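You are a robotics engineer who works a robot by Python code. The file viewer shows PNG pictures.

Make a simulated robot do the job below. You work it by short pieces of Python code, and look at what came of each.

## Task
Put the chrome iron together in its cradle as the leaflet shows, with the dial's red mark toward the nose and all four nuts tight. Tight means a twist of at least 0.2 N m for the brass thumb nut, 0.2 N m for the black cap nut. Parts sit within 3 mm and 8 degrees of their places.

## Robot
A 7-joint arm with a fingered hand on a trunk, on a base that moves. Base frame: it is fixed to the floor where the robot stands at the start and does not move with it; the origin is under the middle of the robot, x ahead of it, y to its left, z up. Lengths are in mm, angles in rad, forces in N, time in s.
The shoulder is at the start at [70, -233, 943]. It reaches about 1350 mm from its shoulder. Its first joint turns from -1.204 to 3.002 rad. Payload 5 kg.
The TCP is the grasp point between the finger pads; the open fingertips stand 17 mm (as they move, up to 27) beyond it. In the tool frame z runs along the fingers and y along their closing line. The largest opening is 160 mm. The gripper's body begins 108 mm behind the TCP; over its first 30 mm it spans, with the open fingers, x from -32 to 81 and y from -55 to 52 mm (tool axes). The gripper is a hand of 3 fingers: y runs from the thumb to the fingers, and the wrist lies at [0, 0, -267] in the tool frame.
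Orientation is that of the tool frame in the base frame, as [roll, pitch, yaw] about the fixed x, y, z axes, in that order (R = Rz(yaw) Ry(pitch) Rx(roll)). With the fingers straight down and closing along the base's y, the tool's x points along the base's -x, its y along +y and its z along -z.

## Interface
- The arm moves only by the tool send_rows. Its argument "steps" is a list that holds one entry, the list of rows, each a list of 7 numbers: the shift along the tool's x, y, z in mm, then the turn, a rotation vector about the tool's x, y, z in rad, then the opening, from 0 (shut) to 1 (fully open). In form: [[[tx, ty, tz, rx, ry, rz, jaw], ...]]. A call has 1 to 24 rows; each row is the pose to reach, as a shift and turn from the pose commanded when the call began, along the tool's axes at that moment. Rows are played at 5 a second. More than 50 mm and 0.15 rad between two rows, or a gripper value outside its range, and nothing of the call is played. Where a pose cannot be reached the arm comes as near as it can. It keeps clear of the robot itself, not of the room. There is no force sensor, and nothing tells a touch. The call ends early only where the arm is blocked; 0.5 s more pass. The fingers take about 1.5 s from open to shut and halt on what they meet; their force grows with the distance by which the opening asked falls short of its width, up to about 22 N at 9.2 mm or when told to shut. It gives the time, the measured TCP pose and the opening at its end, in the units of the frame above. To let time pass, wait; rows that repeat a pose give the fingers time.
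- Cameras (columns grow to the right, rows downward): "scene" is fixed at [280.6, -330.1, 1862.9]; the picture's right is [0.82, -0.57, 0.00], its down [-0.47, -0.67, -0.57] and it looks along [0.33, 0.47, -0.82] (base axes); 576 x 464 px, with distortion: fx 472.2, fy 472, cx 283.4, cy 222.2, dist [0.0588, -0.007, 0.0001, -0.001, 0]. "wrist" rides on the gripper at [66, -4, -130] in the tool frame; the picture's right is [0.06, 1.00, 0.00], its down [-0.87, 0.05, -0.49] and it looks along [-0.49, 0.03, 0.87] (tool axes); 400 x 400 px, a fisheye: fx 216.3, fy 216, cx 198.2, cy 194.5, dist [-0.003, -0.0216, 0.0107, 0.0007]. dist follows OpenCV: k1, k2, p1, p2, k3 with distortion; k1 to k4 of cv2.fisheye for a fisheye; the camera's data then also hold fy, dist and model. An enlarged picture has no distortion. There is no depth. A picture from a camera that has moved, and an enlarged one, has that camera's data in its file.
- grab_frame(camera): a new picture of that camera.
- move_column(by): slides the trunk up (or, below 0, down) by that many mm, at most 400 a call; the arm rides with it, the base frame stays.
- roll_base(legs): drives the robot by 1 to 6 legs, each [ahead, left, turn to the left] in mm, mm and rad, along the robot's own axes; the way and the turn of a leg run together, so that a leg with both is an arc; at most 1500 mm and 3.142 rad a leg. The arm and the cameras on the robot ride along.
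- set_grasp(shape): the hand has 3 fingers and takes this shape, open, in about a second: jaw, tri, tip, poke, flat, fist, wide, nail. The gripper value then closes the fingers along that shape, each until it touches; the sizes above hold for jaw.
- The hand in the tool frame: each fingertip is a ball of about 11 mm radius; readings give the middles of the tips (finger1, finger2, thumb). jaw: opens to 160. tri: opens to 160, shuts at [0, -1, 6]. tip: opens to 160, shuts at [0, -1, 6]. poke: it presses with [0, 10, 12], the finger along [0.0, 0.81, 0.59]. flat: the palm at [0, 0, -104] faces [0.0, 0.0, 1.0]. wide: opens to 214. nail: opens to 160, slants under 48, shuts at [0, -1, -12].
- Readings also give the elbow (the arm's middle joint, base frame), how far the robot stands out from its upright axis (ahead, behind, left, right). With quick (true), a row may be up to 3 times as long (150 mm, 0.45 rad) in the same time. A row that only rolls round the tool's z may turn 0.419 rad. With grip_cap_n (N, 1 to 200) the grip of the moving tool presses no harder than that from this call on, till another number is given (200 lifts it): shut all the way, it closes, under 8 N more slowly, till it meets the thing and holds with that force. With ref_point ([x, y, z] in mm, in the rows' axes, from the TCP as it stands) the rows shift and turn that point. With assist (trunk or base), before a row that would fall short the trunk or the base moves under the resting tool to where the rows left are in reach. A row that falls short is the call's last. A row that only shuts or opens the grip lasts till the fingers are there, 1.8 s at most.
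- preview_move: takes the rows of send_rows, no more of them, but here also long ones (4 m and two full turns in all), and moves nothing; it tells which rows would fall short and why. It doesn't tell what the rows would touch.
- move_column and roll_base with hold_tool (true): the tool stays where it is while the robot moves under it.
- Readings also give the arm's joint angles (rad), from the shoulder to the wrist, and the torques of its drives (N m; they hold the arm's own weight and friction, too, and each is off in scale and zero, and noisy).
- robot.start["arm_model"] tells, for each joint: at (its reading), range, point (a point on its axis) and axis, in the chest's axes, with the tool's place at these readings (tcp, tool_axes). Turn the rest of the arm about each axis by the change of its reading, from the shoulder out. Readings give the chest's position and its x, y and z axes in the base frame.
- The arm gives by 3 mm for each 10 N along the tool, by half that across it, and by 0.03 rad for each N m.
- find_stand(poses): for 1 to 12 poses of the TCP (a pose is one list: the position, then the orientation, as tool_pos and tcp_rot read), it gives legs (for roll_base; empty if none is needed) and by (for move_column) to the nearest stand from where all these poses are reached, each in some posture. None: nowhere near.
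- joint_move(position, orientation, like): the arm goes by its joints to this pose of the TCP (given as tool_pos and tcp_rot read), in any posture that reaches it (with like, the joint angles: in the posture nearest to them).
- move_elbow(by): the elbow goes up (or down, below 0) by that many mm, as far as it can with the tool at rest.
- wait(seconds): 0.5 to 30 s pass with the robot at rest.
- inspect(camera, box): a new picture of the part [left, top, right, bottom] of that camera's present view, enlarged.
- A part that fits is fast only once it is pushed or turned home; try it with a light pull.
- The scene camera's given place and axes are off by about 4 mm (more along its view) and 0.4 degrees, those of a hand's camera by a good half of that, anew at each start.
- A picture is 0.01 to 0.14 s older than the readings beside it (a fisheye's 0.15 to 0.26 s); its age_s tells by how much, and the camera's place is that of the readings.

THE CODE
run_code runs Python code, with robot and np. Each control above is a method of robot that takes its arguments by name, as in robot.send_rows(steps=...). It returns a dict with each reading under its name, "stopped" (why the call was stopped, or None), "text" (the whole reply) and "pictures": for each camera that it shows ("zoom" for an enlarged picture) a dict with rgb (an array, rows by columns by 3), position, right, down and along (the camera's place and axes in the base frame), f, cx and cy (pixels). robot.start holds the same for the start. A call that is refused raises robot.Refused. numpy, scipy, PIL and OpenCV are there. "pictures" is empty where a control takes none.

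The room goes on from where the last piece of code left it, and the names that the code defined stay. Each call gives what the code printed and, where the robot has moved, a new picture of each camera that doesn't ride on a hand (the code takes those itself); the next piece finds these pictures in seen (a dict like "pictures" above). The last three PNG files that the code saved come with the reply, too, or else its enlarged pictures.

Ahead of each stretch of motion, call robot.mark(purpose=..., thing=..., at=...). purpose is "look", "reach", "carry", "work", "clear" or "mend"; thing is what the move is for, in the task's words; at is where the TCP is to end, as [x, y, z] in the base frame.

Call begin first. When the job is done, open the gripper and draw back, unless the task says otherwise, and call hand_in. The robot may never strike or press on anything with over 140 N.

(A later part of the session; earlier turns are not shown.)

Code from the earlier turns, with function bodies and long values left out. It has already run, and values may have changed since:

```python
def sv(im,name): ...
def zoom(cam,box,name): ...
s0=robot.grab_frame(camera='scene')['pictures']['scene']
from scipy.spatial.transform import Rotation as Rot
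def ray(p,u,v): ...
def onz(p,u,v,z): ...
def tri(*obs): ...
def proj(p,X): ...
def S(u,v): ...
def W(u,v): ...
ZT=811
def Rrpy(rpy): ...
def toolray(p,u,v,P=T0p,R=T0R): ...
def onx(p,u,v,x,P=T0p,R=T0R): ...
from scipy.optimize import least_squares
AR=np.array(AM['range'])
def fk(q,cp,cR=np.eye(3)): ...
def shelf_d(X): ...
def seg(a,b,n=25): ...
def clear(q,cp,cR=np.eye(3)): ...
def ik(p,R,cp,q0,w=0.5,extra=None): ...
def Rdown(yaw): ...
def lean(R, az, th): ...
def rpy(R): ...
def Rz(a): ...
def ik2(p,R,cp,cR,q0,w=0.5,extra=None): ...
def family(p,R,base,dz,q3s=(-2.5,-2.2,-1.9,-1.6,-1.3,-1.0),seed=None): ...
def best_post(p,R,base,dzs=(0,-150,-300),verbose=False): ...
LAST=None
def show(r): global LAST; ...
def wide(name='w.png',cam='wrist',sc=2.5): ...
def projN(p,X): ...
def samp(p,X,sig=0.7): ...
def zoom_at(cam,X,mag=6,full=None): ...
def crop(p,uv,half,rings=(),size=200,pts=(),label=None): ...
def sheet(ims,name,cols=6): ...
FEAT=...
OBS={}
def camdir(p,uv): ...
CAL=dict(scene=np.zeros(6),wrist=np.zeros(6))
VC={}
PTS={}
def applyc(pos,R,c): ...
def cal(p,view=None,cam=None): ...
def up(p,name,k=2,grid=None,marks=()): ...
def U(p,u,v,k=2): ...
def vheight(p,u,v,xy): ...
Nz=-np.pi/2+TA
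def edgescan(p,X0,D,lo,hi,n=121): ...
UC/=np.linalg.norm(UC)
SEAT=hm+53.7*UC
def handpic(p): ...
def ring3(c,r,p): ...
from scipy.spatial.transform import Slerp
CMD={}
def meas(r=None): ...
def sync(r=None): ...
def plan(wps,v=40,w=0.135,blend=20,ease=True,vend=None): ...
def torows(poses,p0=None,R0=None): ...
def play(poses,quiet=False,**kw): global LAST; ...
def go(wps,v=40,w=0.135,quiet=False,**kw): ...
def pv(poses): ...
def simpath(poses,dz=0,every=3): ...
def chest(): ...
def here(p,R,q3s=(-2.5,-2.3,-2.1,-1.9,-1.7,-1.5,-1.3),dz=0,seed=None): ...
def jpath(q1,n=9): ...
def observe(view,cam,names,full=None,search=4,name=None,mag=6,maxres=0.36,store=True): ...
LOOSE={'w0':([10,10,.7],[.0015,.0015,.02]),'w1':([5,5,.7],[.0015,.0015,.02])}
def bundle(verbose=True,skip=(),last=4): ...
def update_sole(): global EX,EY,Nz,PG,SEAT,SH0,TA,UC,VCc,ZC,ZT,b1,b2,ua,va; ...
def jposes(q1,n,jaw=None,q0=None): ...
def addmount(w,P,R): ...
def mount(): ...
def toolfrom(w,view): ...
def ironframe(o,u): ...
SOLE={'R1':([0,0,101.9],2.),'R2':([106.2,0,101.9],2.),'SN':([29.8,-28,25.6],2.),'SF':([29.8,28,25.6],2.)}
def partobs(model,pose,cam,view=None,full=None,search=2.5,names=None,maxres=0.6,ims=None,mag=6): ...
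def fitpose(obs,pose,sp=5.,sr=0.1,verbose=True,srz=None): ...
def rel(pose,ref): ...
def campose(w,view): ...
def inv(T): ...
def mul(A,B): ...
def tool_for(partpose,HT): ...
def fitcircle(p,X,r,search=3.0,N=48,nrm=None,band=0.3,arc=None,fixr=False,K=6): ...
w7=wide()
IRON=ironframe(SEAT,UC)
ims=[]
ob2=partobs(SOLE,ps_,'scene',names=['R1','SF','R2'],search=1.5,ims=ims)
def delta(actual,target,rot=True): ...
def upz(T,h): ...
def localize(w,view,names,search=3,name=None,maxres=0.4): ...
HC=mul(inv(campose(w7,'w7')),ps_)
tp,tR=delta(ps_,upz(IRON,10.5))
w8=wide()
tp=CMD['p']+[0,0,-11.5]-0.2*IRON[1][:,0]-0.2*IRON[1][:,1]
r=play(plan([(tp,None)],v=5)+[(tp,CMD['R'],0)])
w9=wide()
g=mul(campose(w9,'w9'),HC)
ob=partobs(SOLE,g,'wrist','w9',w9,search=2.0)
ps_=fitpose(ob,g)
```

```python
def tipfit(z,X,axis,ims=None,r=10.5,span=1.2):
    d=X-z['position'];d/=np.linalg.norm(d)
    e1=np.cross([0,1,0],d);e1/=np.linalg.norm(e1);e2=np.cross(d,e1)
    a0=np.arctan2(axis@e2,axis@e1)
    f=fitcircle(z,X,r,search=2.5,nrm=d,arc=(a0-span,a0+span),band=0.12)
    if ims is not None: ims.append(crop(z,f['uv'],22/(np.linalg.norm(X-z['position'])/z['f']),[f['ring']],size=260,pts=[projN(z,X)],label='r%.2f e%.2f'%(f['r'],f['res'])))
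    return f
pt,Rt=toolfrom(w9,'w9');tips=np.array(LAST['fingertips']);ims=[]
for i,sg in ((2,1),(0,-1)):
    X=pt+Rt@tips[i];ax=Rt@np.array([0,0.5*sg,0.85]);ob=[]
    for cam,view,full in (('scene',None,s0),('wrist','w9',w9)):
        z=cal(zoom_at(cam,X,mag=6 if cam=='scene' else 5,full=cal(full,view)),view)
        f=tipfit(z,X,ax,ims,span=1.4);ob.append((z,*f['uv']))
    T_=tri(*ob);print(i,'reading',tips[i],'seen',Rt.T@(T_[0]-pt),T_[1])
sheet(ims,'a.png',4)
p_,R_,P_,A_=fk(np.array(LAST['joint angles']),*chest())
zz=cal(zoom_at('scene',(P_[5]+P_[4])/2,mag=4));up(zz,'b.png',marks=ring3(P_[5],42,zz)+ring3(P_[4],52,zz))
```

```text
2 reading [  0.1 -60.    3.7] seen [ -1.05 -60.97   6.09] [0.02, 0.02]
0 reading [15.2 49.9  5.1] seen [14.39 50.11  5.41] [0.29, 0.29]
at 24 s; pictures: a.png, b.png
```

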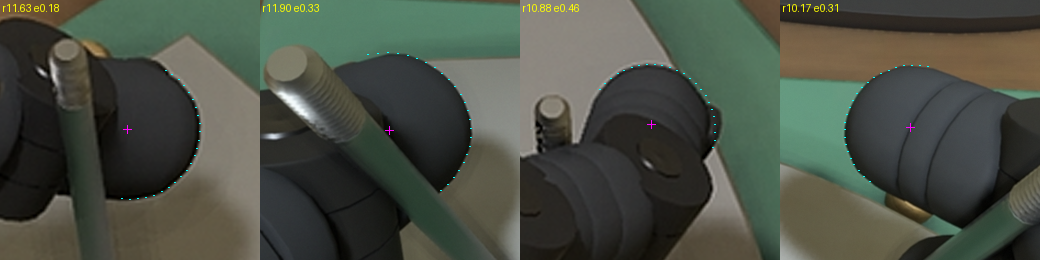

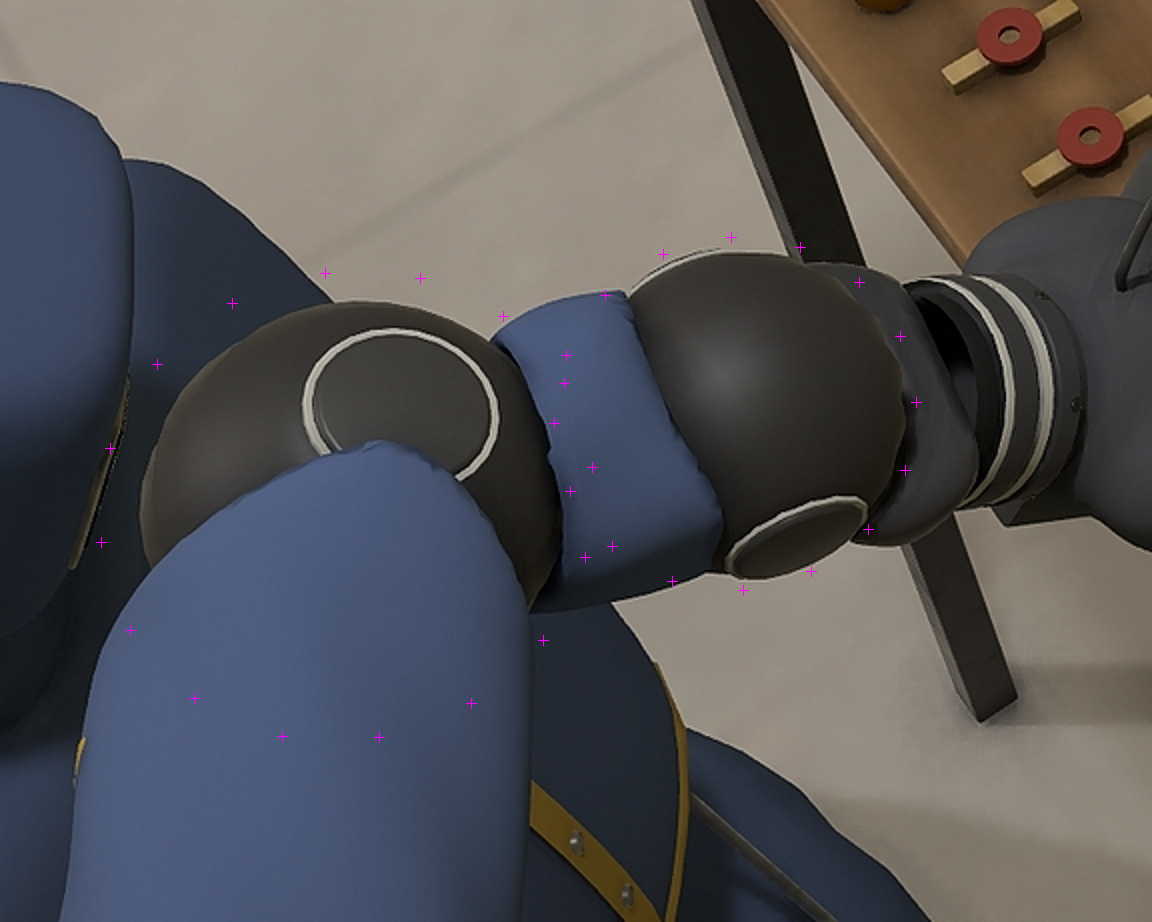

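```python
def J(mm): return mm/160.
def frame2(a,b): return ironframe(PTS[a],np.r_[(PTS[b]-PTS[a])[:2],0])
MA=frame2('mA1','mA4')
for n in ('mA2','mA3','mA4'): print(n,MA[1].T@(PTS[n]-MA[0]))
def az_of(v): return np.arctan2(v[1],v[0])
RA=Rdown(az_of(MA[1][:,0]))
GA=MA[0]+46*MA[1][:,0];GA[2]=ZT+17+1.5
preA=GA+[-8,4,32]
p0,R0=CMD['p'].copy(),CMD['R'].copy()
rel_=[(p0,R0,J(136))]
CMD['jaw']=J(136)
Rm=Slerp([0,1],Rot.from_matrix([R0,RA]))(0.45).as_matrix()
ps=plan([(p0-70*R0[:,2],None,None,30),([505,270,965],Rm),([585,465,905],RA,J(118)),(preA,None,None,25)],v=42)
CMD['jaw']=0
simpath(ps);_=pv(ps)
```

```text
mA2 [29.96 28.02  0.04]
mA3 [ 29.9  -27.93   0.04]
mA4 [105.89  -0.     0.04]
0 [533. 149. 880.] [ 2.6   0.6  -1.48  2.28 -1.12  0.27 -1.79] e0.0 416.0 337.0 268.0 [  24. -216. 1087.]
3 [494. 169. 925.] [ 2.7   0.57 -1.44  2.21 -1.2   0.44 -1.67] e0.0 446.0 358.0 259.0 [  -0. -181. 1118.]
6 [500. 229. 949.] [ 2.78  0.36 -1.45  2.02 -1.33  0.63 -1.39] e0.0 398.0 310.0 230.0 [  49.  -81. 1176.]
9 [516. 296. 957.] [ 2.81  0.16 -1.48  1.79 -1.46  0.82 -1.17] e0.0 331.0 249.0 194.0 [ 107.   14. 1203.]
12 [548. 375. 933.] [ 2.84 -0.04 -1.56  1.59 -1.46  1.03 -0.92] e0.0 251.0 164.0 140.0 [ 164.  109. 1206.]
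15 [580. 454. 908.] [ 2.82 -0.21 -1.63  1.39 -1.46  1.23 -0.66] e0.0 191.0 97.0 90.0 [ 225.  182. 1185.]
18 [625. 475. 859.] [ 2.72 -0.28 -1.61  1.35 -1.42  1.16 -0.55] e0.0 148.0 70.0 70.0 [ 282.  185. 1156.]
19 [632. 477. 850.] [ 2.71 -0.29 -1.61  1.35 -1.41  1.14 -0.54] e0.0 142.0 70.0 70.0 [ 290.  186. 1151.]
preview: every row is in reach
fingertips at the last pose, as now bent (base frame): [[582.0, 461.0, 847.0], [565.0, 490.0, 844.0], [691.0, 480.0, 847.0]]
at 24 s; pictures: scene
```

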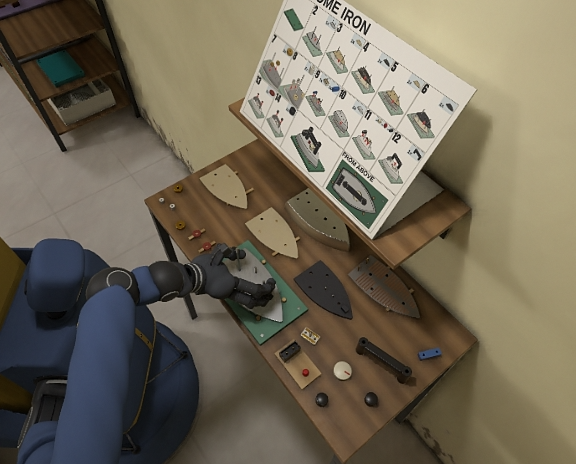

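```python
RI=Rdown(az_of(IRON[1][:,0]))
for dz in (0,80,150):
    print('dz',dz,'micaA');here(GA,RA,dz=dz,q3s=(-2.3,-2.0,-1.8,-1.6))
    print(' cradle high');here([528,157,945],RI,dz=dz,q3s=(-2.3,-2.0,-1.8,-1.6))
    print(' cradle low');here([528,157,838],RI,dz=dz,q3s=(-2.3,-2.0,-1.8,-1.6))
```

```text
dz 0 micaA
    [ 2.95 -0.26 -2.    1.54 -0.26  1.28  0.23] shelf 106.0 72.0 74.0 elb [ 194.  234. 1193.]
    [ 2.82 -0.25 -1.8   1.49 -0.86  1.22 -0.17] shelf 124.0 74.0 74.0 elb [ 243.  197. 1176.]
    [ 2.66 -0.28 -1.6   1.4  -1.35  1.08 -0.46] shelf 128.0 74.0 74.0 elb [ 307.  167. 1140.]
 cradle high
 cradle low
    [ 2.84  0.21 -2.    1.86 -1.05  1.14 -0.57] shelf 208.0 137.0 137.0 elb [  91.  -16. 1197.]
    [ 2.68  0.25 -1.8   1.83 -1.35  1.06 -0.68] shelf 200.0 137.0 137.0 elb [ 137.  -70. 1164.]
dz 80 micaA
    [ 2.91 -0.28 -2.    1.64 -0.24  1.14  0.26] shelf 100.0 70.0 74.0 elb [ 218.  233. 1264.]
    [ 2.75 -0.25 -1.8   1.61 -0.75  1.08 -0.04] shelf 113.0 73.0 74.0 elb [ 271.  177. 1242.]
    [ 2.57 -0.26 -1.6   1.55 -1.2   0.95 -0.26] shelf 115.0 74.0 74.0 elb [ 336.  135. 1198.]
 cradle high
    [ 2.85  0.2  -2.    1.81 -1.13  1.19 -0.65] shelf 230.0 153.0 136.0 elb [  88.   -4. 1281.]
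    [ 2.71  0.23 -1.8   1.77 -1.43  1.09 -0.77] shelf 226.0 153.0 136.0 elb [ 135.  -57. 1251.]
 cradle low
    [ 2.77  0.24 -2.    1.99 -0.92  1.01 -0.41] shelf 209.0 137.0 137.0 elb [ 112.  -47. 1261.]
    [ 2.61  0.28 -1.8   1.97 -1.2   0.94 -0.5 ] shelf 203.0 137.0 137.0 elb [ 157. -103. 1220.]
    [ 2.45  0.29 -1.6   1.94 -1.45  0.86 -0.55] shelf 198.0 137.0 137.0 elb [ 206. -146. 1172.]
dz 150 micaA
    [ 2.86 -0.32 -2.    1.71 -0.25  1.01  0.27] shelf 95.0 69.0 74.0 elb [ 246.  234. 1320.]
    [ 2.67 -0.27 -1.8   1.69 -0.73  0.95  0.02] shelf 105.0 72.0 74.0 elb [ 305.  166. 1292.]
    [ 2.47 -0.27 -1.6   1.64 -1.15  0.83 -0.17] shelf 105.0 73.0 74.0 elb [ 372.  116. 1237.]
 cradle high
    [ 2.8   0.23 -2.    1.93 -0.97  1.07 -0.48] shelf 239.0 153.0 136.0 elb [ 100.  -33. 1339.]
    [ 2.65  0.27 -1.8   1.91 -1.26  1.   -0.57] shelf 236.0 153.0 136.0 elb [ 146.  -89. 1302.]
 cradle low
    [ 2.92  0.1  -2.3   2.1  -0.4   0.93 -0.19] shelf 211.0 137.0 137.0 elb [  98.   50. 1364.]
    [ 2.69  0.24 -2.    2.08 -0.87  0.88 -0.33] shelf 206.0 137.0 137.0 elb [ 144.  -70. 1312.]
    [ 2.52  0.28 -1.8   2.06 -1.13  0.82 -0.39] shelf 201.0 137.0 137.0 elb [ 186. -129. 1264.]
    [ 2.35  0.3  -1.6   2.04 -1.38  0.75 -0.44] shelf 197.0 137.0 137.0 elb [ 233. -172. 1207.]
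at 24 s; pictures: none, as the robot has not moved
```

```python
robot.mark(purpose='clear',thing='soleplate',at=[539,151,1010])
r=play([(CMD['p'],CMD['R'],J(140))],quiet=True)
r=show(robot.move_column(by=135));CMD['p']=CMD['p']+[0,0,135]
print(meas()[0]-CMD['p'])
p0,R0=CMD['p'].copy(),CMD['R'].copy()
Rm=Slerp([0,1],Rot.from_matrix([R0,RA]))(0.5).as_matrix()
ps=plan([([530,300,975],Rm),([585,465,905],RA,J(118)),(preA,None,None,25)],v=42)
simpath(ps);x=pv(ps)
if 'every row' in x['text']:
    robot.mark(purpose='reach',thing='mica sheet',at=GA.round().tolist())
    r=play(ps+[ps[-1]]);w10=wide();addmount(w10,*meas())
```

```text
t 27.6 pos [538.4, 150.1, 1009.4] rot [3.128, -0.842, 0.038] open 140.2 stopped None
  q [ 2.61  0.59 -1.49  2.28 -1.11  0.26 -1.78] elbow [28.9, -206.4, 1228.9] base [77.7, 393.2, -0.637] chest z 807.7 shelf: 418.0 330.0 169.0
[-5.03  0.95  4.05]
0 [ 542.  161. 1003.] [ 2.61  0.55 -1.5   2.27 -1.12  0.27 -1.71] e0.0 406.0 318.0 170.0 [  42. -197. 1237.]
3 [536. 230. 989.] [ 2.68  0.33 -1.48  2.16 -1.23  0.45 -1.28] e0.0 370.0 286.0 179.0 [ 100. -100. 1294.]
6 [531. 300. 974.] [ 2.69  0.15 -1.46  2.02 -1.31  0.65 -0.94] e0.0 333.0 242.0 175.0 [ 158.  -19. 1314.]
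9 [555. 376. 943.] [ 2.64 -0.03 -1.46  1.83 -1.36  0.79 -0.64] e0.0 255.0 164.0 133.0 [ 242.   48. 1300.]
12 [581. 452. 911.] [ 2.53 -0.18 -1.44  1.65 -1.38  0.9  -0.33] e0.0 189.0 99.0 90.0 [ 323.   90. 1259.]
15 [624. 475. 859.] [ 2.46 -0.26 -1.49  1.58 -1.34  0.85 -0.27] e0.0 131.0 70.0 70.0 [ 370.  109. 1224.]
16 [632. 477. 850.] [ 2.45 -0.27 -1.5   1.57 -1.33  0.84 -0.27] e0.0 122.0 70.0 70.0 [ 376.  112. 1219.]
preview: would fall short: row 17 (row 17: the arm would meet the robot's body; short by 6.0 mm and 0.0 rad; another posture of the arm reaches the last pose; with assist the robot looks for a place from which the rows are in reach)
fingertips at the last pose, as now bent (base frame): [[550.0, 459.0, 847.0], [550.0, 489.0, 847.0], [712.0, 480.0, 847.0]]
at 28 s; pictures: scene
```

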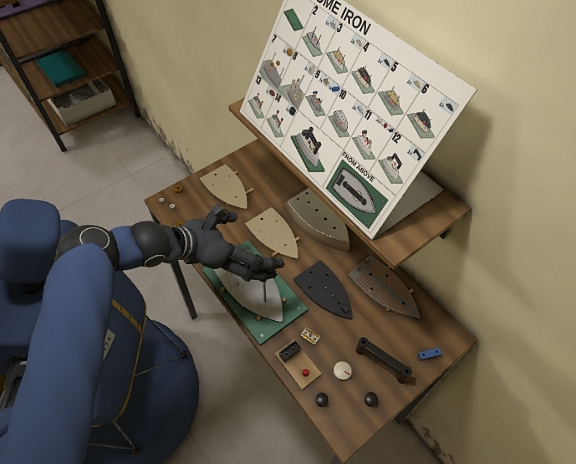

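```python
def scan(base,dz,keys,q3s=(-2.4,-2.2,-2.0,-1.8,-1.6)):
    cp=np.array([base[0]+2,base[1],942+dz]);cR=Rz(base[2])
    for k,(p,R) in keys.items():
        q=np.array([2.5,0.2,-2.3,1.7,-.5,0.9,0]);best=None
        for q3 in q3s:
            qq=q.copy();qq[2]=q3
            s,e=ik2(np.array(p,float),R,cp,cR,qq,w=0.01,extra=lambda q,P:[300*(q[2]-q3)])
            if e>1: continue
            q=s;lo=AR[:,0].copy();lo[1]=-0.26;m=np.minimum(s-lo,AR[:,1]-s)[[0,1,3,4,5]].min();c=clear(s,cp,cR);cl=min(c['fore'],c['link'])
            sc=min(m,.35)*100+min(cl,70)
            if best is None or sc>best[0]: best=(sc,s,m,cl,c['elbow'])
        print('  ',k,None if best is None else '%s m%.2f cl%d %s'%(best[1],best[2],best[3],best[4]))
K2={'micaA':(GA,RA),'crH':([528,157,945],RI),'crL':([528,157,838],RI),'nutA':([524,531,818],RI),'bead':([467,520,818],RI),
'elem':([795,-25,818],lean(Rdown(Nz+.07),Nz+.07,np.radians(22))),'micaB':([663,262,818],lean(RI,Nz,np.radians(20))),'pp':([670,55,818],lean(RI,Nz,np.radians(15))),'cover':([785,225,825],lean(RI,Nz,np.radians(30)))}
for base in ((78,393,-0.48),(78,393,-0.35),(78,460,-0.6)):
    print(base);scan(base,-135,K2)
```

```text
(78, 393, -0.48)
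   micaA [ 2.4  -0.15 -1.6   1.69 -1.26  0.79 -0.15] m0.11 cl73 [ 416.   89. 1214.]
   crH [ 2.8   0.35 -2.    1.97 -1.14  1.06 -0.5 ] m0.17 cl153 [ 131.  -80. 1310.]
   crL [ 2.69  0.38 -2.    2.13 -1.    0.88 -0.31] m0.28 cl137 [ 172. -117. 1281.]
   nutA [ 2.62 -0.14 -1.6   1.89 -0.89  0.88  0.24] m0.12 cl180 [ 331.  127. 1285.]
   bead [ 2.7  -0.08 -1.6   2.02 -0.74  0.89  0.39] m0.18 cl218 [ 281.  116. 1311.]
   elem [ 2.39  0.25 -2.4   1.38 -0.82  1.22 -0.88] m0.51 cl0 [ 328. -131. 1192.]
   micaB [ 2.6   0.22 -2.2   1.9  -0.37  0.92 -0.04] m0.37 cl41 [ 260.  -69. 1272.]
   pp [ 2.62  0.33 -2.4   1.82 -0.62  1.01 -0.49] m0.34 cl35 [ 216. -122. 1262.]
   cover [ 2.49  0.14 -2.4   1.62  0.02  1.06  0.06] m0.40 cl13 [ 328.  -59. 1237.]
(78, 393, -0.35)
   micaA [ 2.53 -0.05 -1.8   1.78 -1.02  0.87  0.  ] m0.21 cl72 [ 394.   98. 1261.]
   crH [ 2.8   0.46 -2.    2.02 -1.26  1.05 -0.49] m0.17 cl153 [ 166. -120. 1291.]
   crL [ 2.69  0.5  -2.    2.19 -1.11  0.87 -0.29] m0.28 cl137 [ 205. -156. 1258.]
   nutA [ 2.54 -0.06 -1.6   1.94 -1.01  0.85  0.27] m0.20 cl180 [ 383.  108. 1269.]
   bead [ 2.63 -0.01 -1.6   2.06 -0.85  0.87  0.42] m0.25 cl218 [ 336.   95. 1297.]
   elem [ 2.42  0.42 -2.4   1.45 -0.97  1.14 -0.95] m0.50 cl0 [ 338. -166. 1184.]
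   micaB [ 2.59  0.36 -2.2   1.97 -0.51  0.89 -0.06] m0.37 cl39 [ 285. -111. 1254.]
   pp [ 2.64  0.49 -2.4   1.88 -0.79  0.96 -0.53] m0.32 cl33 [ 231. -167. 1241.]
   cover [ 2.51  0.29 -2.4   1.7  -0.17  1.02 -0.03] m0.46 cl7 [ 341.  -97. 1231.]
(78, 460, -0.6)
   micaA [ 2.41 -0.14 -1.6   1.7  -1.25  0.8  -0.25] m0.12 cl73 [ 374.  117. 1217.]
   crH [ 2.75  0.33 -2.    1.9  -1.21  1.04 -0.7 ] m0.22 cl153 [ 105.  -20. 1303.]
   crL [ 2.64  0.36 -2.    2.06 -1.06  0.86 -0.51] m0.33 cl137 [ 137.  -62. 1271.]
   nutA [ 2.62 -0.11 -1.6   1.94 -0.88  0.88  0.14] m0.15 cl180 [ 286.  153. 1289.]
   bead [ 2.7  -0.04 -1.6   2.06 -0.74  0.89  0.27] m0.22 cl218 [ 236.  141. 1313.]
   elem [ 2.31  0.11 -2.4   1.16 -1.01  1.32 -1.18] m0.37 cl0 [ 341.  -46. 1165.]
   micaB [ 2.57  0.18 -2.2   1.83 -0.38  0.98 -0.17] m0.40 cl42 [ 228.  -11. 1265.]
   pp [ 2.57  0.26 -2.4   1.7  -0.63  1.07 -0.63] m0.40 cl35 [ 203.  -49. 1255.]
   cover [ 2.45  0.07 -2.4   1.52  0.08  1.15  0.01] m0.33 cl20 [ 308.    1. 1224.]
at 28 s; pictures: none, as the robot has not moved
```

```python
def base_move(legs):
    """roll the base and carry the estimate of the commanded pose along"""
    a=np.array(LAST['robot x, y, heading']);r=show(robot.roll_base(legs=legs));b=np.array(r['robot x, y, heading'])
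    Rd=Rz(b[2]-a[2]);CMD['p']=Rd@(CMD['p']-[a[0],a[1],0])+[b[0],b[1],0];CMD['R']=Rd@CMD['R']
    print('  err',meas()[0]-CMD['p']);return r
# the commanded pose lies about here, going by the errors seen so far
CMD['p']=CMD['p']+[-3,0.3,2.5];CMD['R']=Rot.from_rotvec(np.radians([-0.25,-0.03,-0.25])).as_matrix()@CMD['R']
robot.mark(purpose='reach',thing='mica sheet',at=GA.round().tolist())
r=base_move([[0,0,0.18]])
p0,R0=CMD['p'].copy(),CMD['R'].copy()
Rm=Slerp([0,1],Rot.from_matrix([R0,RA]))(0.55).as_matrix()
ps=plan([([555,350,970],Rm),([588,467,905],RA,J(118)),(preA,None,None,25)],v=42)
simpath(ps);x=pv(ps);x2=pv(ps+plan([(GA,RA,J(110))])[-1:])
if 'every row' in x2['text']:
    r=play(ps+[ps[-1]]);w10=wide();addmount(w10,*meas())
```

```text
t 28.7 pos [573.8, 240.3, 1010.0] rot [3.126, -0.839, 0.223] open 140.2 stopped None
  q [ 2.61  0.59 -1.49  2.28 -1.11  0.26 -1.78] elbow [138.8, -202.3, 1227.6] base [75.7, 395.2, -0.447] chest z 807.8 shelf: 375.0 287.0 141.0
  err [-2.34 -2.93  2.15]
0 [ 575.  250. 1005.] [ 2.61  0.55 -1.49  2.27 -1.13  0.27 -1.7 ] e0.0 369.0 282.0 143.0 [ 149. -194. 1238.]
3 [567. 291. 991.] [ 2.67  0.37 -1.5   2.18 -1.24  0.42 -1.3 ] e0.0 349.0 262.0 153.0 [ 183. -107. 1286.]
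6 [558. 333. 976.] [ 2.68  0.22 -1.5   2.05 -1.32  0.59 -0.97] e0.0 323.0 230.0 154.0 [ 222.  -36. 1306.]
9 [564. 382. 952.] [ 2.63  0.09 -1.51  1.91 -1.38  0.74 -0.68] e0.0 268.0 175.0 133.0 [ 279.   22. 1300.]
12 [580. 437. 922.] [ 2.54 -0.03 -1.5   1.76 -1.41  0.85 -0.37] e0.0 206.0 115.0 98.0 [ 347.   62. 1270.]
15 [609. 472. 879.] [ 2.43 -0.1  -1.52  1.68 -1.39  0.84 -0.18] e0.0 146.0 75.0 75.0 [ 403.   78. 1231.]
17 [632. 477. 850.] [ 2.4  -0.13 -1.55  1.66 -1.37  0.8  -0.18] e0.0 115.0 70.0 70.0 [ 422.   86. 1215.]
preview: every row is in reach
fingertips at the last pose, as now bent (base frame): [[553.0, 454.0, 845.0], [552.0, 484.0, 844.0], [715.0, 476.0, 846.0]]
preview: every row is in reach
fingertips at the last pose, as now bent (base frame): [[561.0, 450.0, 813.0], [560.0, 480.0, 812.0], [723.0, 472.0, 814.0]]
t 32.8 pos [633.6, 470.4, 851.4] rot [3.14, 0.0, -1.528] open 117.4 stopped None
  q [ 2.5  -0.11 -1.66  1.7  -1.19  0.89 -0.12] elbow [380.8, 95.4, 1252.8] base [75.8, 395.2, -0.449] chest z 807.1 shelf: 120.0 66.0 66.0
  err [ 1.28 -6.3   1.37] [-0.    0.09 -0.35]
at 33 s; pictures: scene, w.png
```

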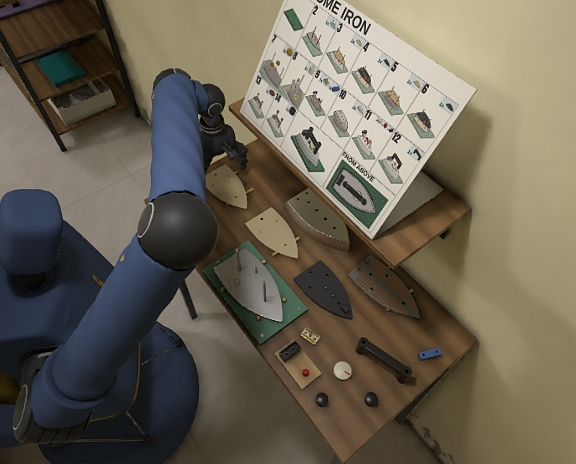

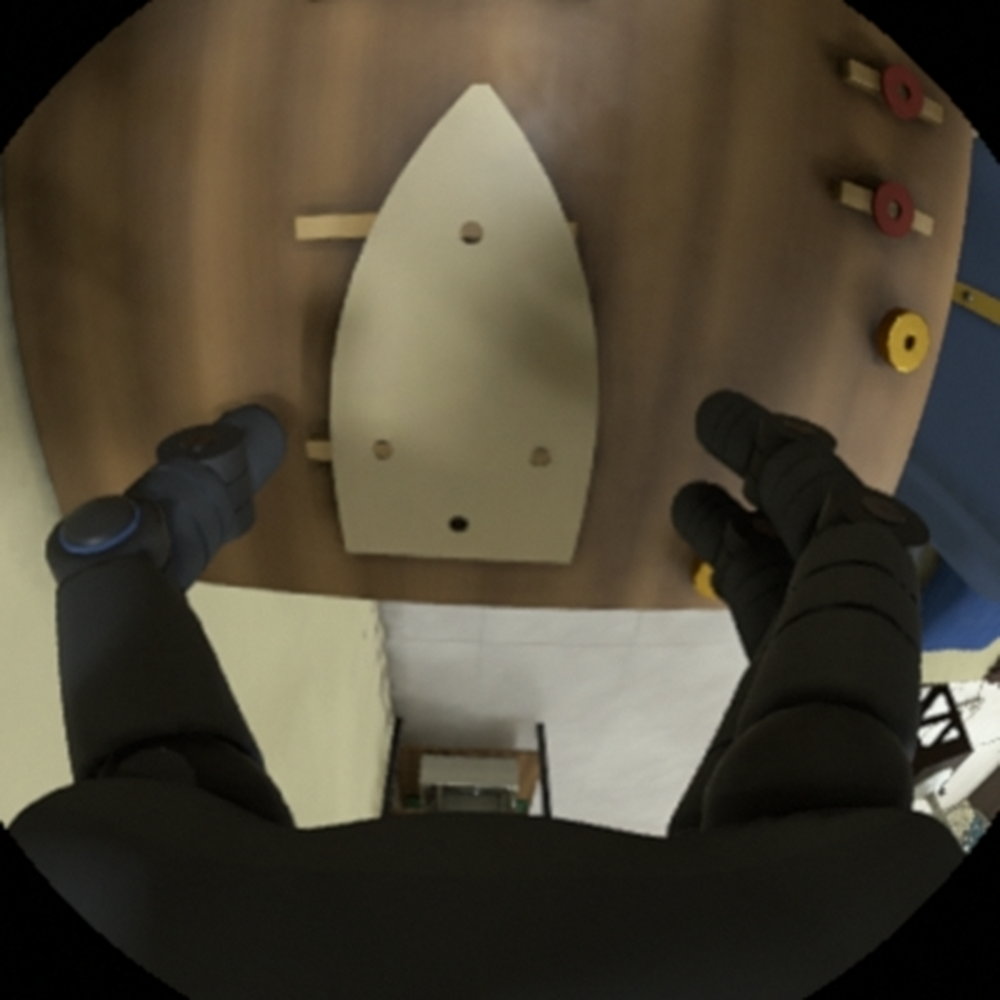

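```python
def localize(w,view,names,search=3,name=None,maxres=0.4,sp=.8,sr=.002):
    ob=observe(view,'wrist',names,full=w,search=search,name=name,maxres=maxres)
    o=OBS[view];ns=list(o['f']);X=np.array([PTS[n] for n in ns]);m=np.array([o['f'][n][0] for n in ns]);f=np.array([o['f'][n][1] for n in ns])[:,None]/(1+(m**2).sum(1))[:,None]**.5
    def res(c):
        pos,R=applyc(*applyc(o['pos'],o['R'],c),CAL['wrist']);Y=(X-pos)@R
        return np.r_[((Y[:,:2]/Y[:,2:]-m)*f).ravel()/0.45,c/np.array([sp,sp,sp,sr,sr,sr])]
    s=least_squares(res,np.zeros(6),loss='soft_l1',f_scale=2.5,x_scale=[1,1,1,.003,.003,.003]);VC[view]=s.x
    sd=np.sqrt(np.diag(np.linalg.inv(s.jac.T@s.jac)))
    print('loc',view,ns,'res',(np.linalg.norm(s.fun[:-6].reshape(-1,2),axis=1)*.45).round(1),'world corr',o['R']@s.x[:3],np.degrees(o['R']@s.x[3:]),'sd',sd[:3])
localize(w10,'w10',['mA1','mA2','mA3','mA4','nutB','wash1','wash2'],search=5,name='a.png',sp=3,sr=.005,maxres=.5)
pt,Rt=toolfrom(w10,'w10');print(pt,meas()[0],np.degrees(Rot.from_matrix(Rt@RA.T).as_rotvec()))
ims=[];ob2=partobs(SOLE,ps_,'scene',search=2,ims=ims);sheet(ims,'b.png')
IR=fitpose(ob2,(ps_[0],IRON[1]),sp=np.array([3,3,.2]),sr=0.001);print(rel(IR,IRON))
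```

```text
loc w10 ['mA1', 'mA2', 'mA3', 'mA4', 'nutB', 'wash1'] res [0.2 0.1 0.2 0.1 0.1 0.1] world corr [ 0.32  1.23 -0.1 ] [-0.26  0.28 -0.02] sd [0.37 0.62 0.14]
[632.05 471.38 850.18] [633.6 470.4 851.4] [-0.4   0.26 -0.37]
fit n 4 res [1.6 2.7 1.9 0.7] sd [0.08 0.12 0.2 ] [0.05 0.05 0.08]
(array([-0.42, -0.14, -0.23]), array([ 0.06, -0.09,  0.16]))
at 33 s; pictures: a.png, b.png
```

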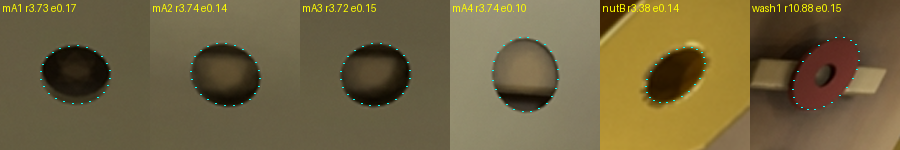

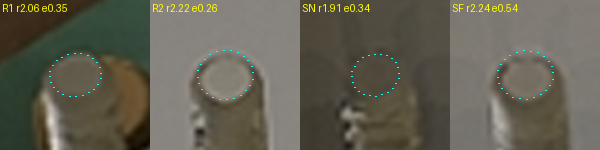

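```python
LOOSE['w10']=([1.5,1.5,.7],[.0015,.0015,.003])
bundle(last=5);update_sole();IRON=ironframe(SEAT,UC)
MA=frame2('mA1','mA4');pt,Rt=toolfrom(w10,'w10');print(pt,np.degrees(Rot.from_matrix(Rt@RA.T).as_rotvec()))
cw=cal(w10,'w10')
def outline(pose,us,w0s,view,full,cam='wrist'):
    o,R=pose;fc=cal(full,view)
    for u,w0_ in zip(us,w0s):
        row=[]
        for sg in (-1,1):
            z=cal(zoom_at(cam,o+R@[u,sg*w0_,0],full=fc),view);row.append(round(float(edgescan(z,o+u*R[:,0],sg*R[:,1],w0_-5,w0_+5)),2))
        print(u,row)
outline(MA,[-10,20,38,46,61,80,106,130],[46,47,47,46,44,40,31,18],'w10',w10)
z=cal(zoom_at('wrist',MA[0]-16*MA[1][:,0],full=cw),'w10');print('heel',edgescan(z,MA[0],-MA[1][:,0],11,22))
z=cal(zoom_at('wrist',MA[0]+152*MA[1][:,0],full=cw),'w10');print('nose',edgescan(z,MA[0],MA[1][:,0],145,160))
z=cal(zoom_at('wrist',MA[0]+MA[1]@[108,50,0],full=cw,mag=5),'w10');up(z,'a.png')
z=cal(zoom_at('wrist',MA[0]+MA[1]@[30,50,0],full=cw,mag=5),'w10');up(z,'b.png')
```

```text
scene [-0.26  4.03  4.83] [ 0.22  0.19 -0.28] wrist [ 2.05 -0.42 -0.6 ] [ 0.04  0.2  -0.24]
S 28 rms px 0.13 worst [('nutA', 0.2), ('pp3', 0.3), ('mB4', 0.3)] 
w4 3 rms px 0.07 worst [('cv4', 0.0), ('cv5', 0.1), ('mA2', 0.1)] [ 0.89 -1.02  0.59][ 0.06  0.06 -0.02]
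w7 16 rms px 0.19 worst [('cv4', 0.2), ('mB1', 0.4), ('mB2', 0.4)] [-0.23 -0.02  0.32][ 0.01 -0.01 -0.05]
w8 11 rms px 0.31 worst [('mB4', 0.4), ('pp4', 0.4), ('mA4', 0.5)] [-0.02  0.46 -0.85][-0.01  0.09  0.27]
w9 11 rms px 0.16 worst [('mA4', 0.3), ('mB4', 0.3), ('pp2', 0.3)] [-0.17  0.29  0.47][-0.01  0.06 -0.07]
w10 6 rms px 0.24 worst [('mA4', 0.3), ('nutB', 0.3), ('mA1', 0.3)] [-0.08  0.41  0.35][0.05 0.08 0.05]
sd wrist [0.48 0.48 1.54] [0.05 0.05 0.08] sd pt [0.75 0.48 1.47]
rods [768.4  501.62 808.19] [773.63 395.72 808.07] 106.02987210125428
top [768.32 501.39 909.46]
peg z 818.3344097974199 cradle z 811.4537442167247 table 799.6171651802508 seat [526.86 202.84 819.45] deg 2.882743793660691 shelf [ 651.48  409.7  1122.22]
[632.16 471.12 850.37] [-0.21  0.07 -0.36]
-10 [45.42, 45.6]
20 [46.78, 46.97]
38 [46.58, 46.82]
46 [46.23, 46.37]
61 [44.54, 44.72]
80 [40.49, 40.64]
106 [31.55, 31.57]
130 [19.15, 19.17]
heel 15.969521957435234
nose 154.73722173693884
at 33 s; pictures: a.png, b.png
```

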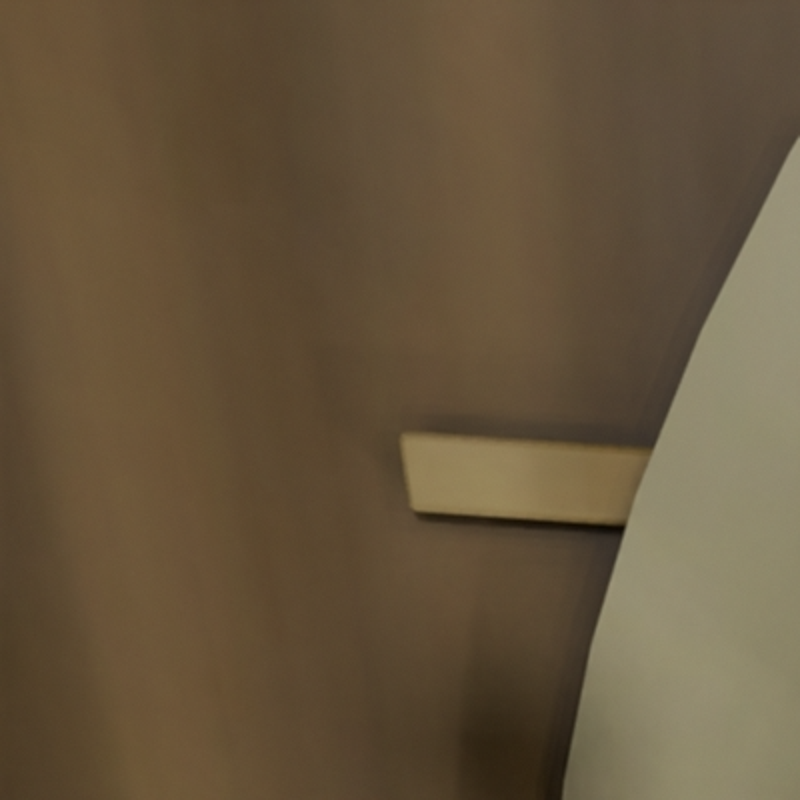

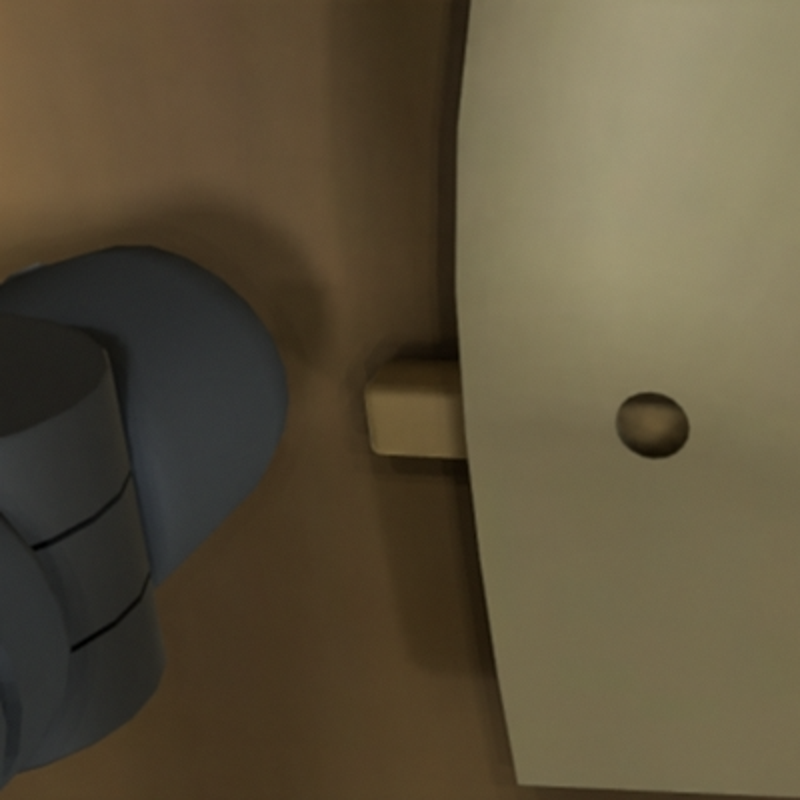

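```python
t_=onz(*U(z,370,398),PTS['mA1'][2]-1.5);print('stick top',MA[1].T@(t_-MA[0]),'bottom',vheight(*U(z,386,361),t_[:2]),ZT)
RA=Rdown(az_of(MA[1][:,0]))
GA=MA[0]+48.5*MA[1][:,0]-0.3*RA[:,1];GA[2]=ZT+18.6
def correct_tool(pt,Rt,p,R):
    return CMD['p']+(p-pt),R@Rt.T@CMD['R']
tp,tR=correct_tool(pt,Rt,GA,RA)
r=play(plan([(tp+[0,0,14],tR,J(112),16),(tp,None,J(108),8)])+[(tp,tR,J(108))])
w11=wide();addmount(w11,*meas())
localize(w11,'w11',['mA1','mA2','mA3','mA4','nutB','wash1'],search=3,maxres=.5,sp=1)
pt,Rt=toolfrom(w11,'w11');print(pt-GA,np.degrees(Rot.from_matrix(Rt@RA.T).as_rotvec()),r['joint torques'])
```

```text
stick top [30.6  56.79 -1.5 ] bottom [697.26 490.41 799.72] 799.6171651802508
t 34.2 pos [641.6, 471.4, 819.5] rot [3.138, -0.002, -1.519] open 107.8 stopped None
  q [ 2.46 -0.12 -1.67  1.71 -1.17  0.83 -0.11] elbow [400.1, 95.3, 1236.6] base [75.8, 395.2, -0.449] chest z 807.1 shelf: 102.0 72.0 73.0
  err [ 0.49 -4.42  1.62] [-0.33  0.27 -0.27]
loc w11 ['mA1', 'mA2', 'mA3', 'mA4', 'nutB'] res [0.3 0.4 0.5 0.3 0.3] world corr [-0.48 -0.59 -1.11] [-0.01 -0.16 -0.52] sd [0.19 0.29 0.11]
[0.61 1.33 1.37] [-0.08 -0.06 -0.35] [34.63, 19.3, 12.95, -13.23, 0.06, 0.01, -0.17]
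at 34 s; pictures: scene, w.png
```

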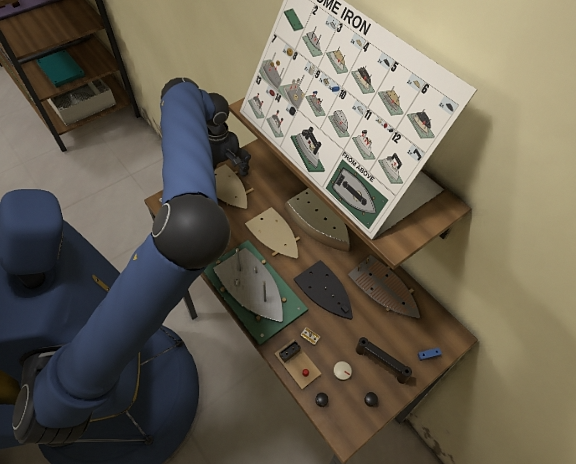

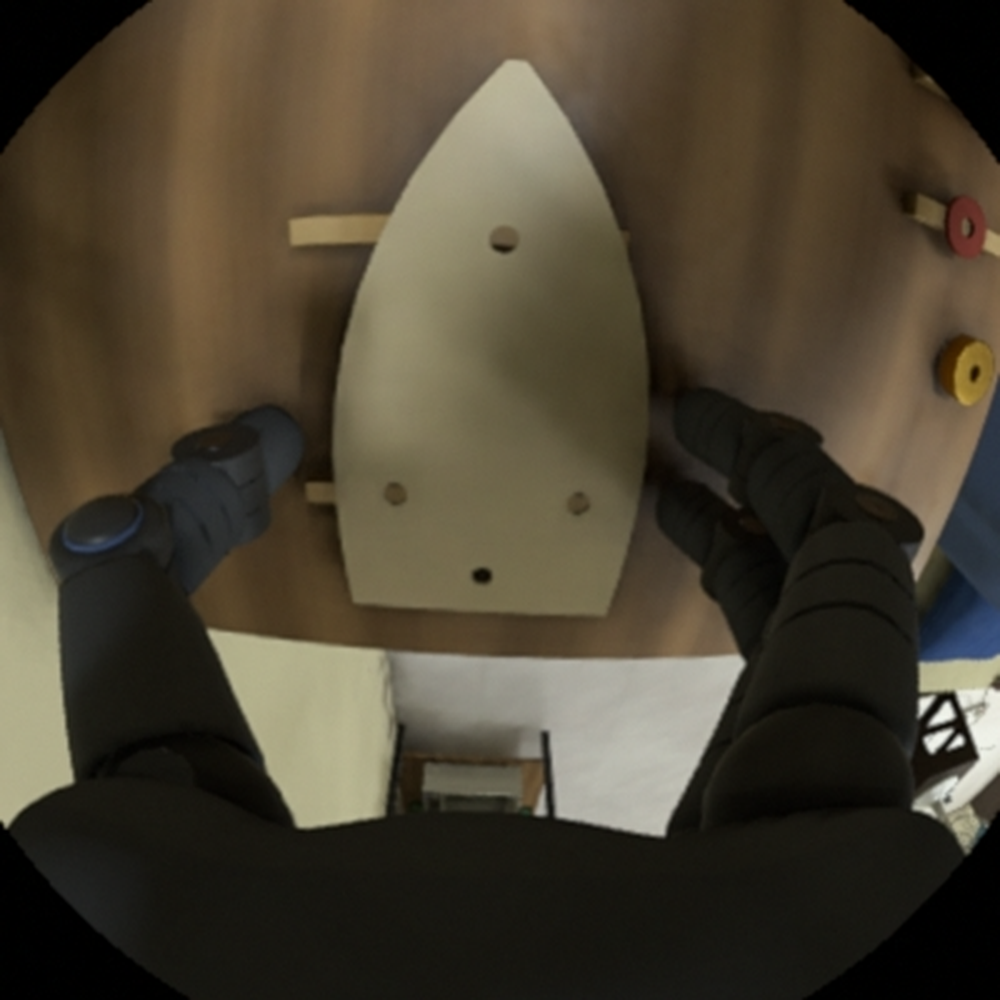

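```python
tp=CMD['p']+[-0.6,-0.8,-1.7]
r=play([(tp,CMD['R'],J(103)),(tp,CMD['R'],J(98)),(tp,CMD['R'],0)],grip_cap_n=12);print(r['fingertips'],r['joint torques'])
w12=wide('a.png')
robot.mark(purpose='carry',thing='mica sheet',at=[529,154,838])
if r['opening']>80:
    r=go([(tp+[0,0,10],None,None,6),(tp+[-12,3,26],None,None,14)]);print(r['fingertips'])
    w13=wide();addmount(w13,*meas())
```

```text
t 36.0 pos [641.3, 471.1, 819.9] rot [3.138, 0.0, -1.519] open 82.9 stopped None
  q [ 2.46 -0.12 -1.67  1.72 -1.17  0.83 -0.11] elbow [400.2, 97.0, 1233.9] base [75.8, 395.2, -0.449] chest z 807.2 shelf: 103.0 72.0 73.0
  err [ 0.79 -3.92  3.72] [-0.22  0.27 -0.27]
[[15.2, 50.6, 6.4], [-14.9, 53.1, 6.0], [1.4, -54.7, 4.9]] [31.82, 16.43, 11.59, -11.56, 0.21, -0.04, -0.19]
t 37.5 pos [629.3, 475.4, 842.7] rot [3.138, -0.002, -1.519] open 54.0 stopped None
  q [ 2.5  -0.11 -1.65  1.71 -1.18  0.87 -0.1 ] elbow [388.5, 99.3, 1250.2] base [75.8, 395.2, -0.449] chest z 806.8 shelf: 122.0 72.0 72.0
  err [ 0.79 -2.62  0.52] [-0.33  0.27 -0.27]
[[15.0, 34.7, 5.7], [-15.5, 38.7, 6.6], [0.2, -37.9, 5.3]]
at 38 s; pictures: scene, a.png, w.png
```

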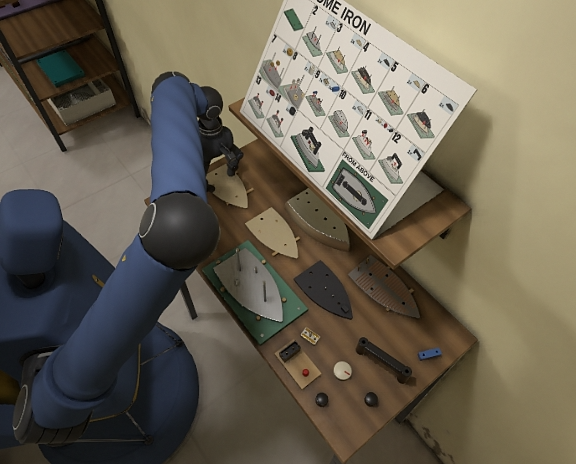

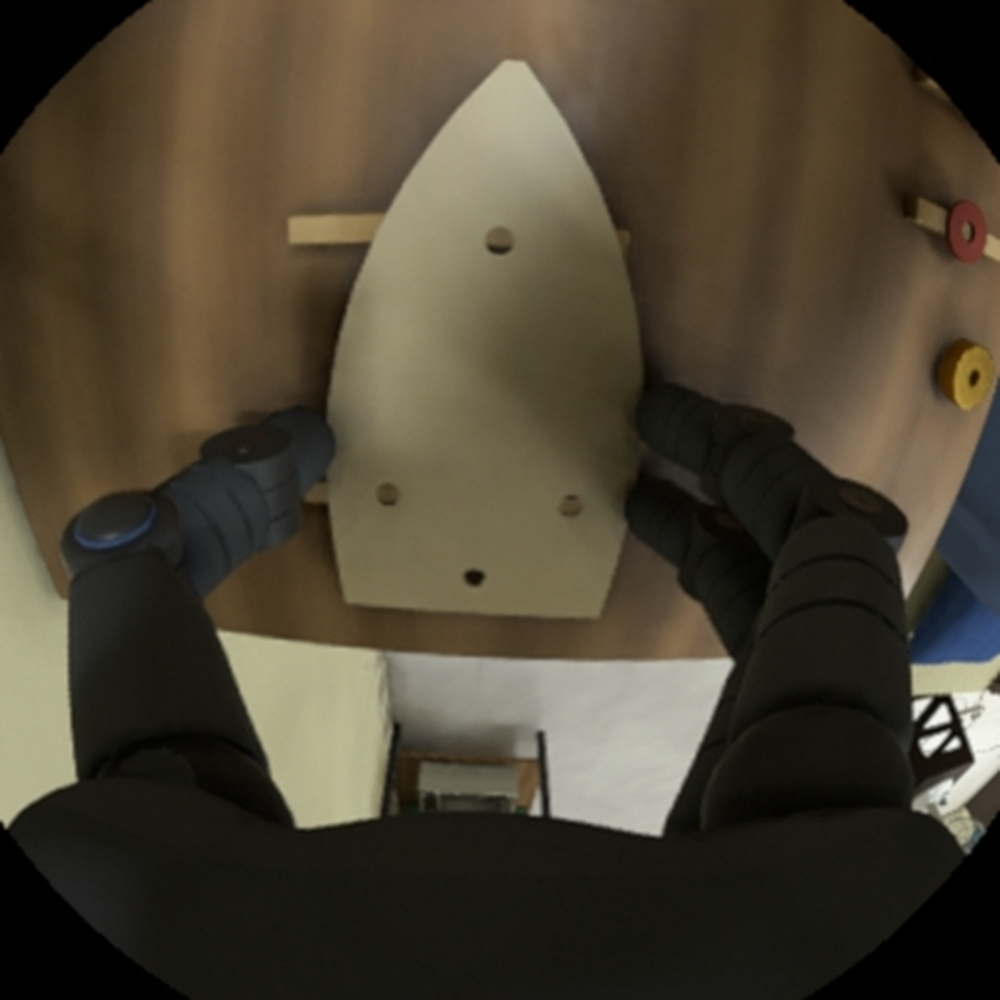

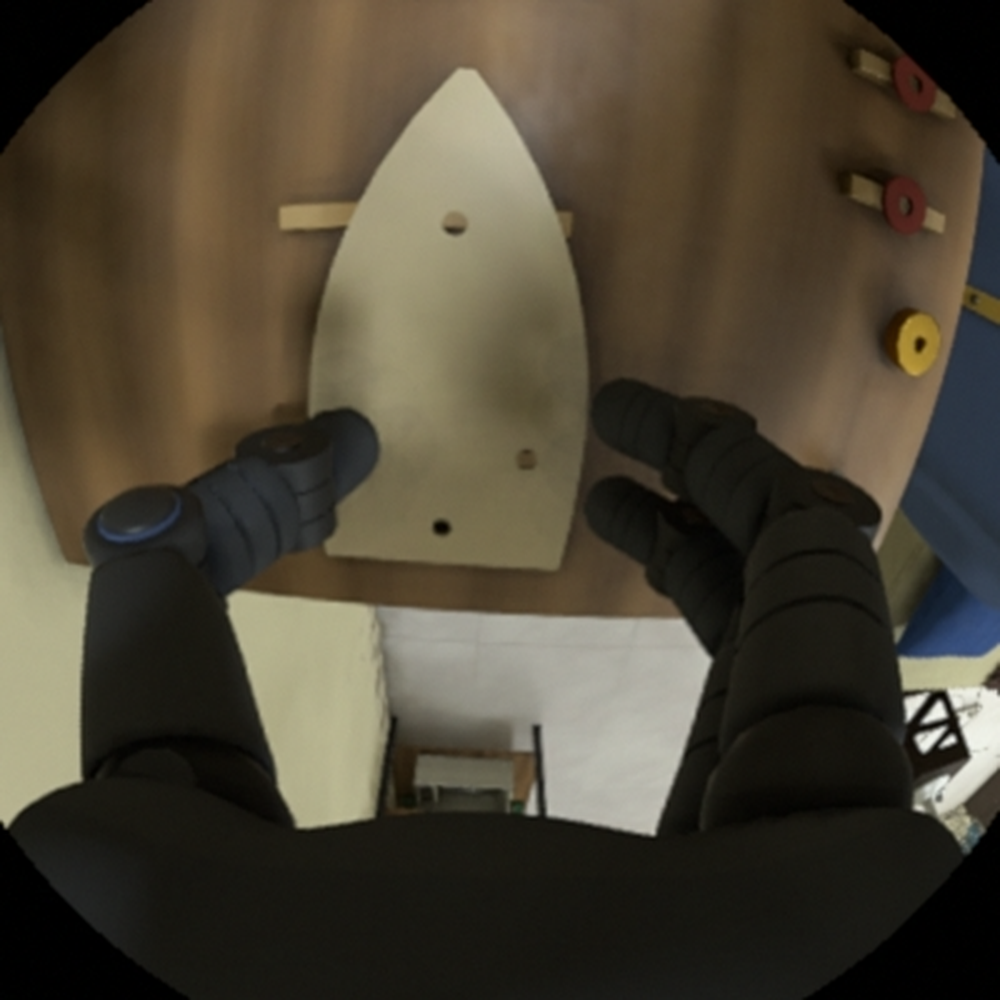

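```python
MICA={'h1':([0,0,0],3.75),'h2':([30,28,0],3.75),'h3':([30,-28,0],3.75),'h4':([106,0,0],3.75)}
localize(w13,'w13',['nutB','wash1','wash2'],search=3,maxres=.5,sp=1)
ims=[];ob=partobs(MICA,MA,'wrist','w13',w13,search=5,ims=ims)
MA2=fitpose(ob,MA,sp=np.array([5,5,.1]),sr=0.001);print(rel(MA2,MA))
MA3=fitpose(ob,MA);print(rel(MA3,MA))
pt,Rt=toolfrom(w13,'w13');print(pt,meas()[0]);tips=np.array(LAST['fingertips'])
z=cal(zoom_at('scene',pt,mag=6));up(z,'b.png',marks=sum([ring3(pt+Rt@t,11,z) for t in tips],[]))
ims=[]
for i,sg in ((2,1),(0,-1),(1,-1)):
    X=pt+Rt@tips[i];ax=Rt@np.array([0,0.5*sg,0.85])
    z=cal(zoom_at('wrist',X,mag=5,full=cal(w13,'w13')),'w13')
    f=tipfit(z,X,ax,ims,span=1.4,r=11.8 if i==2 else 10.5);print(i,tips[i],Rt.T@(f['X']-pt),f['r'])
sheet(ims,'a.png',4)
```

```text
loc w13 ['nutB', 'wash1'] res [0.1 0.2] world corr [-0.2  -0.58  0.19] [-0.03  0.01  0.01] sd [0.69 0.5  0.65]
fit n 3 res [0.7 0.3 0.8] sd [0.05 0.07 0.09] [0.06 0.06 0.07]
(array([-0.44,  2.24, -0.06]), array([-0.  , -0.01, -0.07]))
fit n 3 res [0. 0. 0.] sd [0.1  0.12 1.41] [1.98 2.61 0.17]
(array([-0.51,  2.24, -0.28]), array([ 0.22, -0.23, -0.09]))
[628.62 474.73 842.46] [629.3 475.4 842.7]
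2 [  0.2 -37.9   5.3] [ -0.61 -39.7    4.43] 12.168078454845872
0 [15.  34.7  5.7] [17.24 35.5   6.33] 10.548419996995651
1 [-15.5  38.7   6.6] [-12.54  38.39   8.47] 10.014845861126766
at 39 s; pictures: b.png, a.png
```

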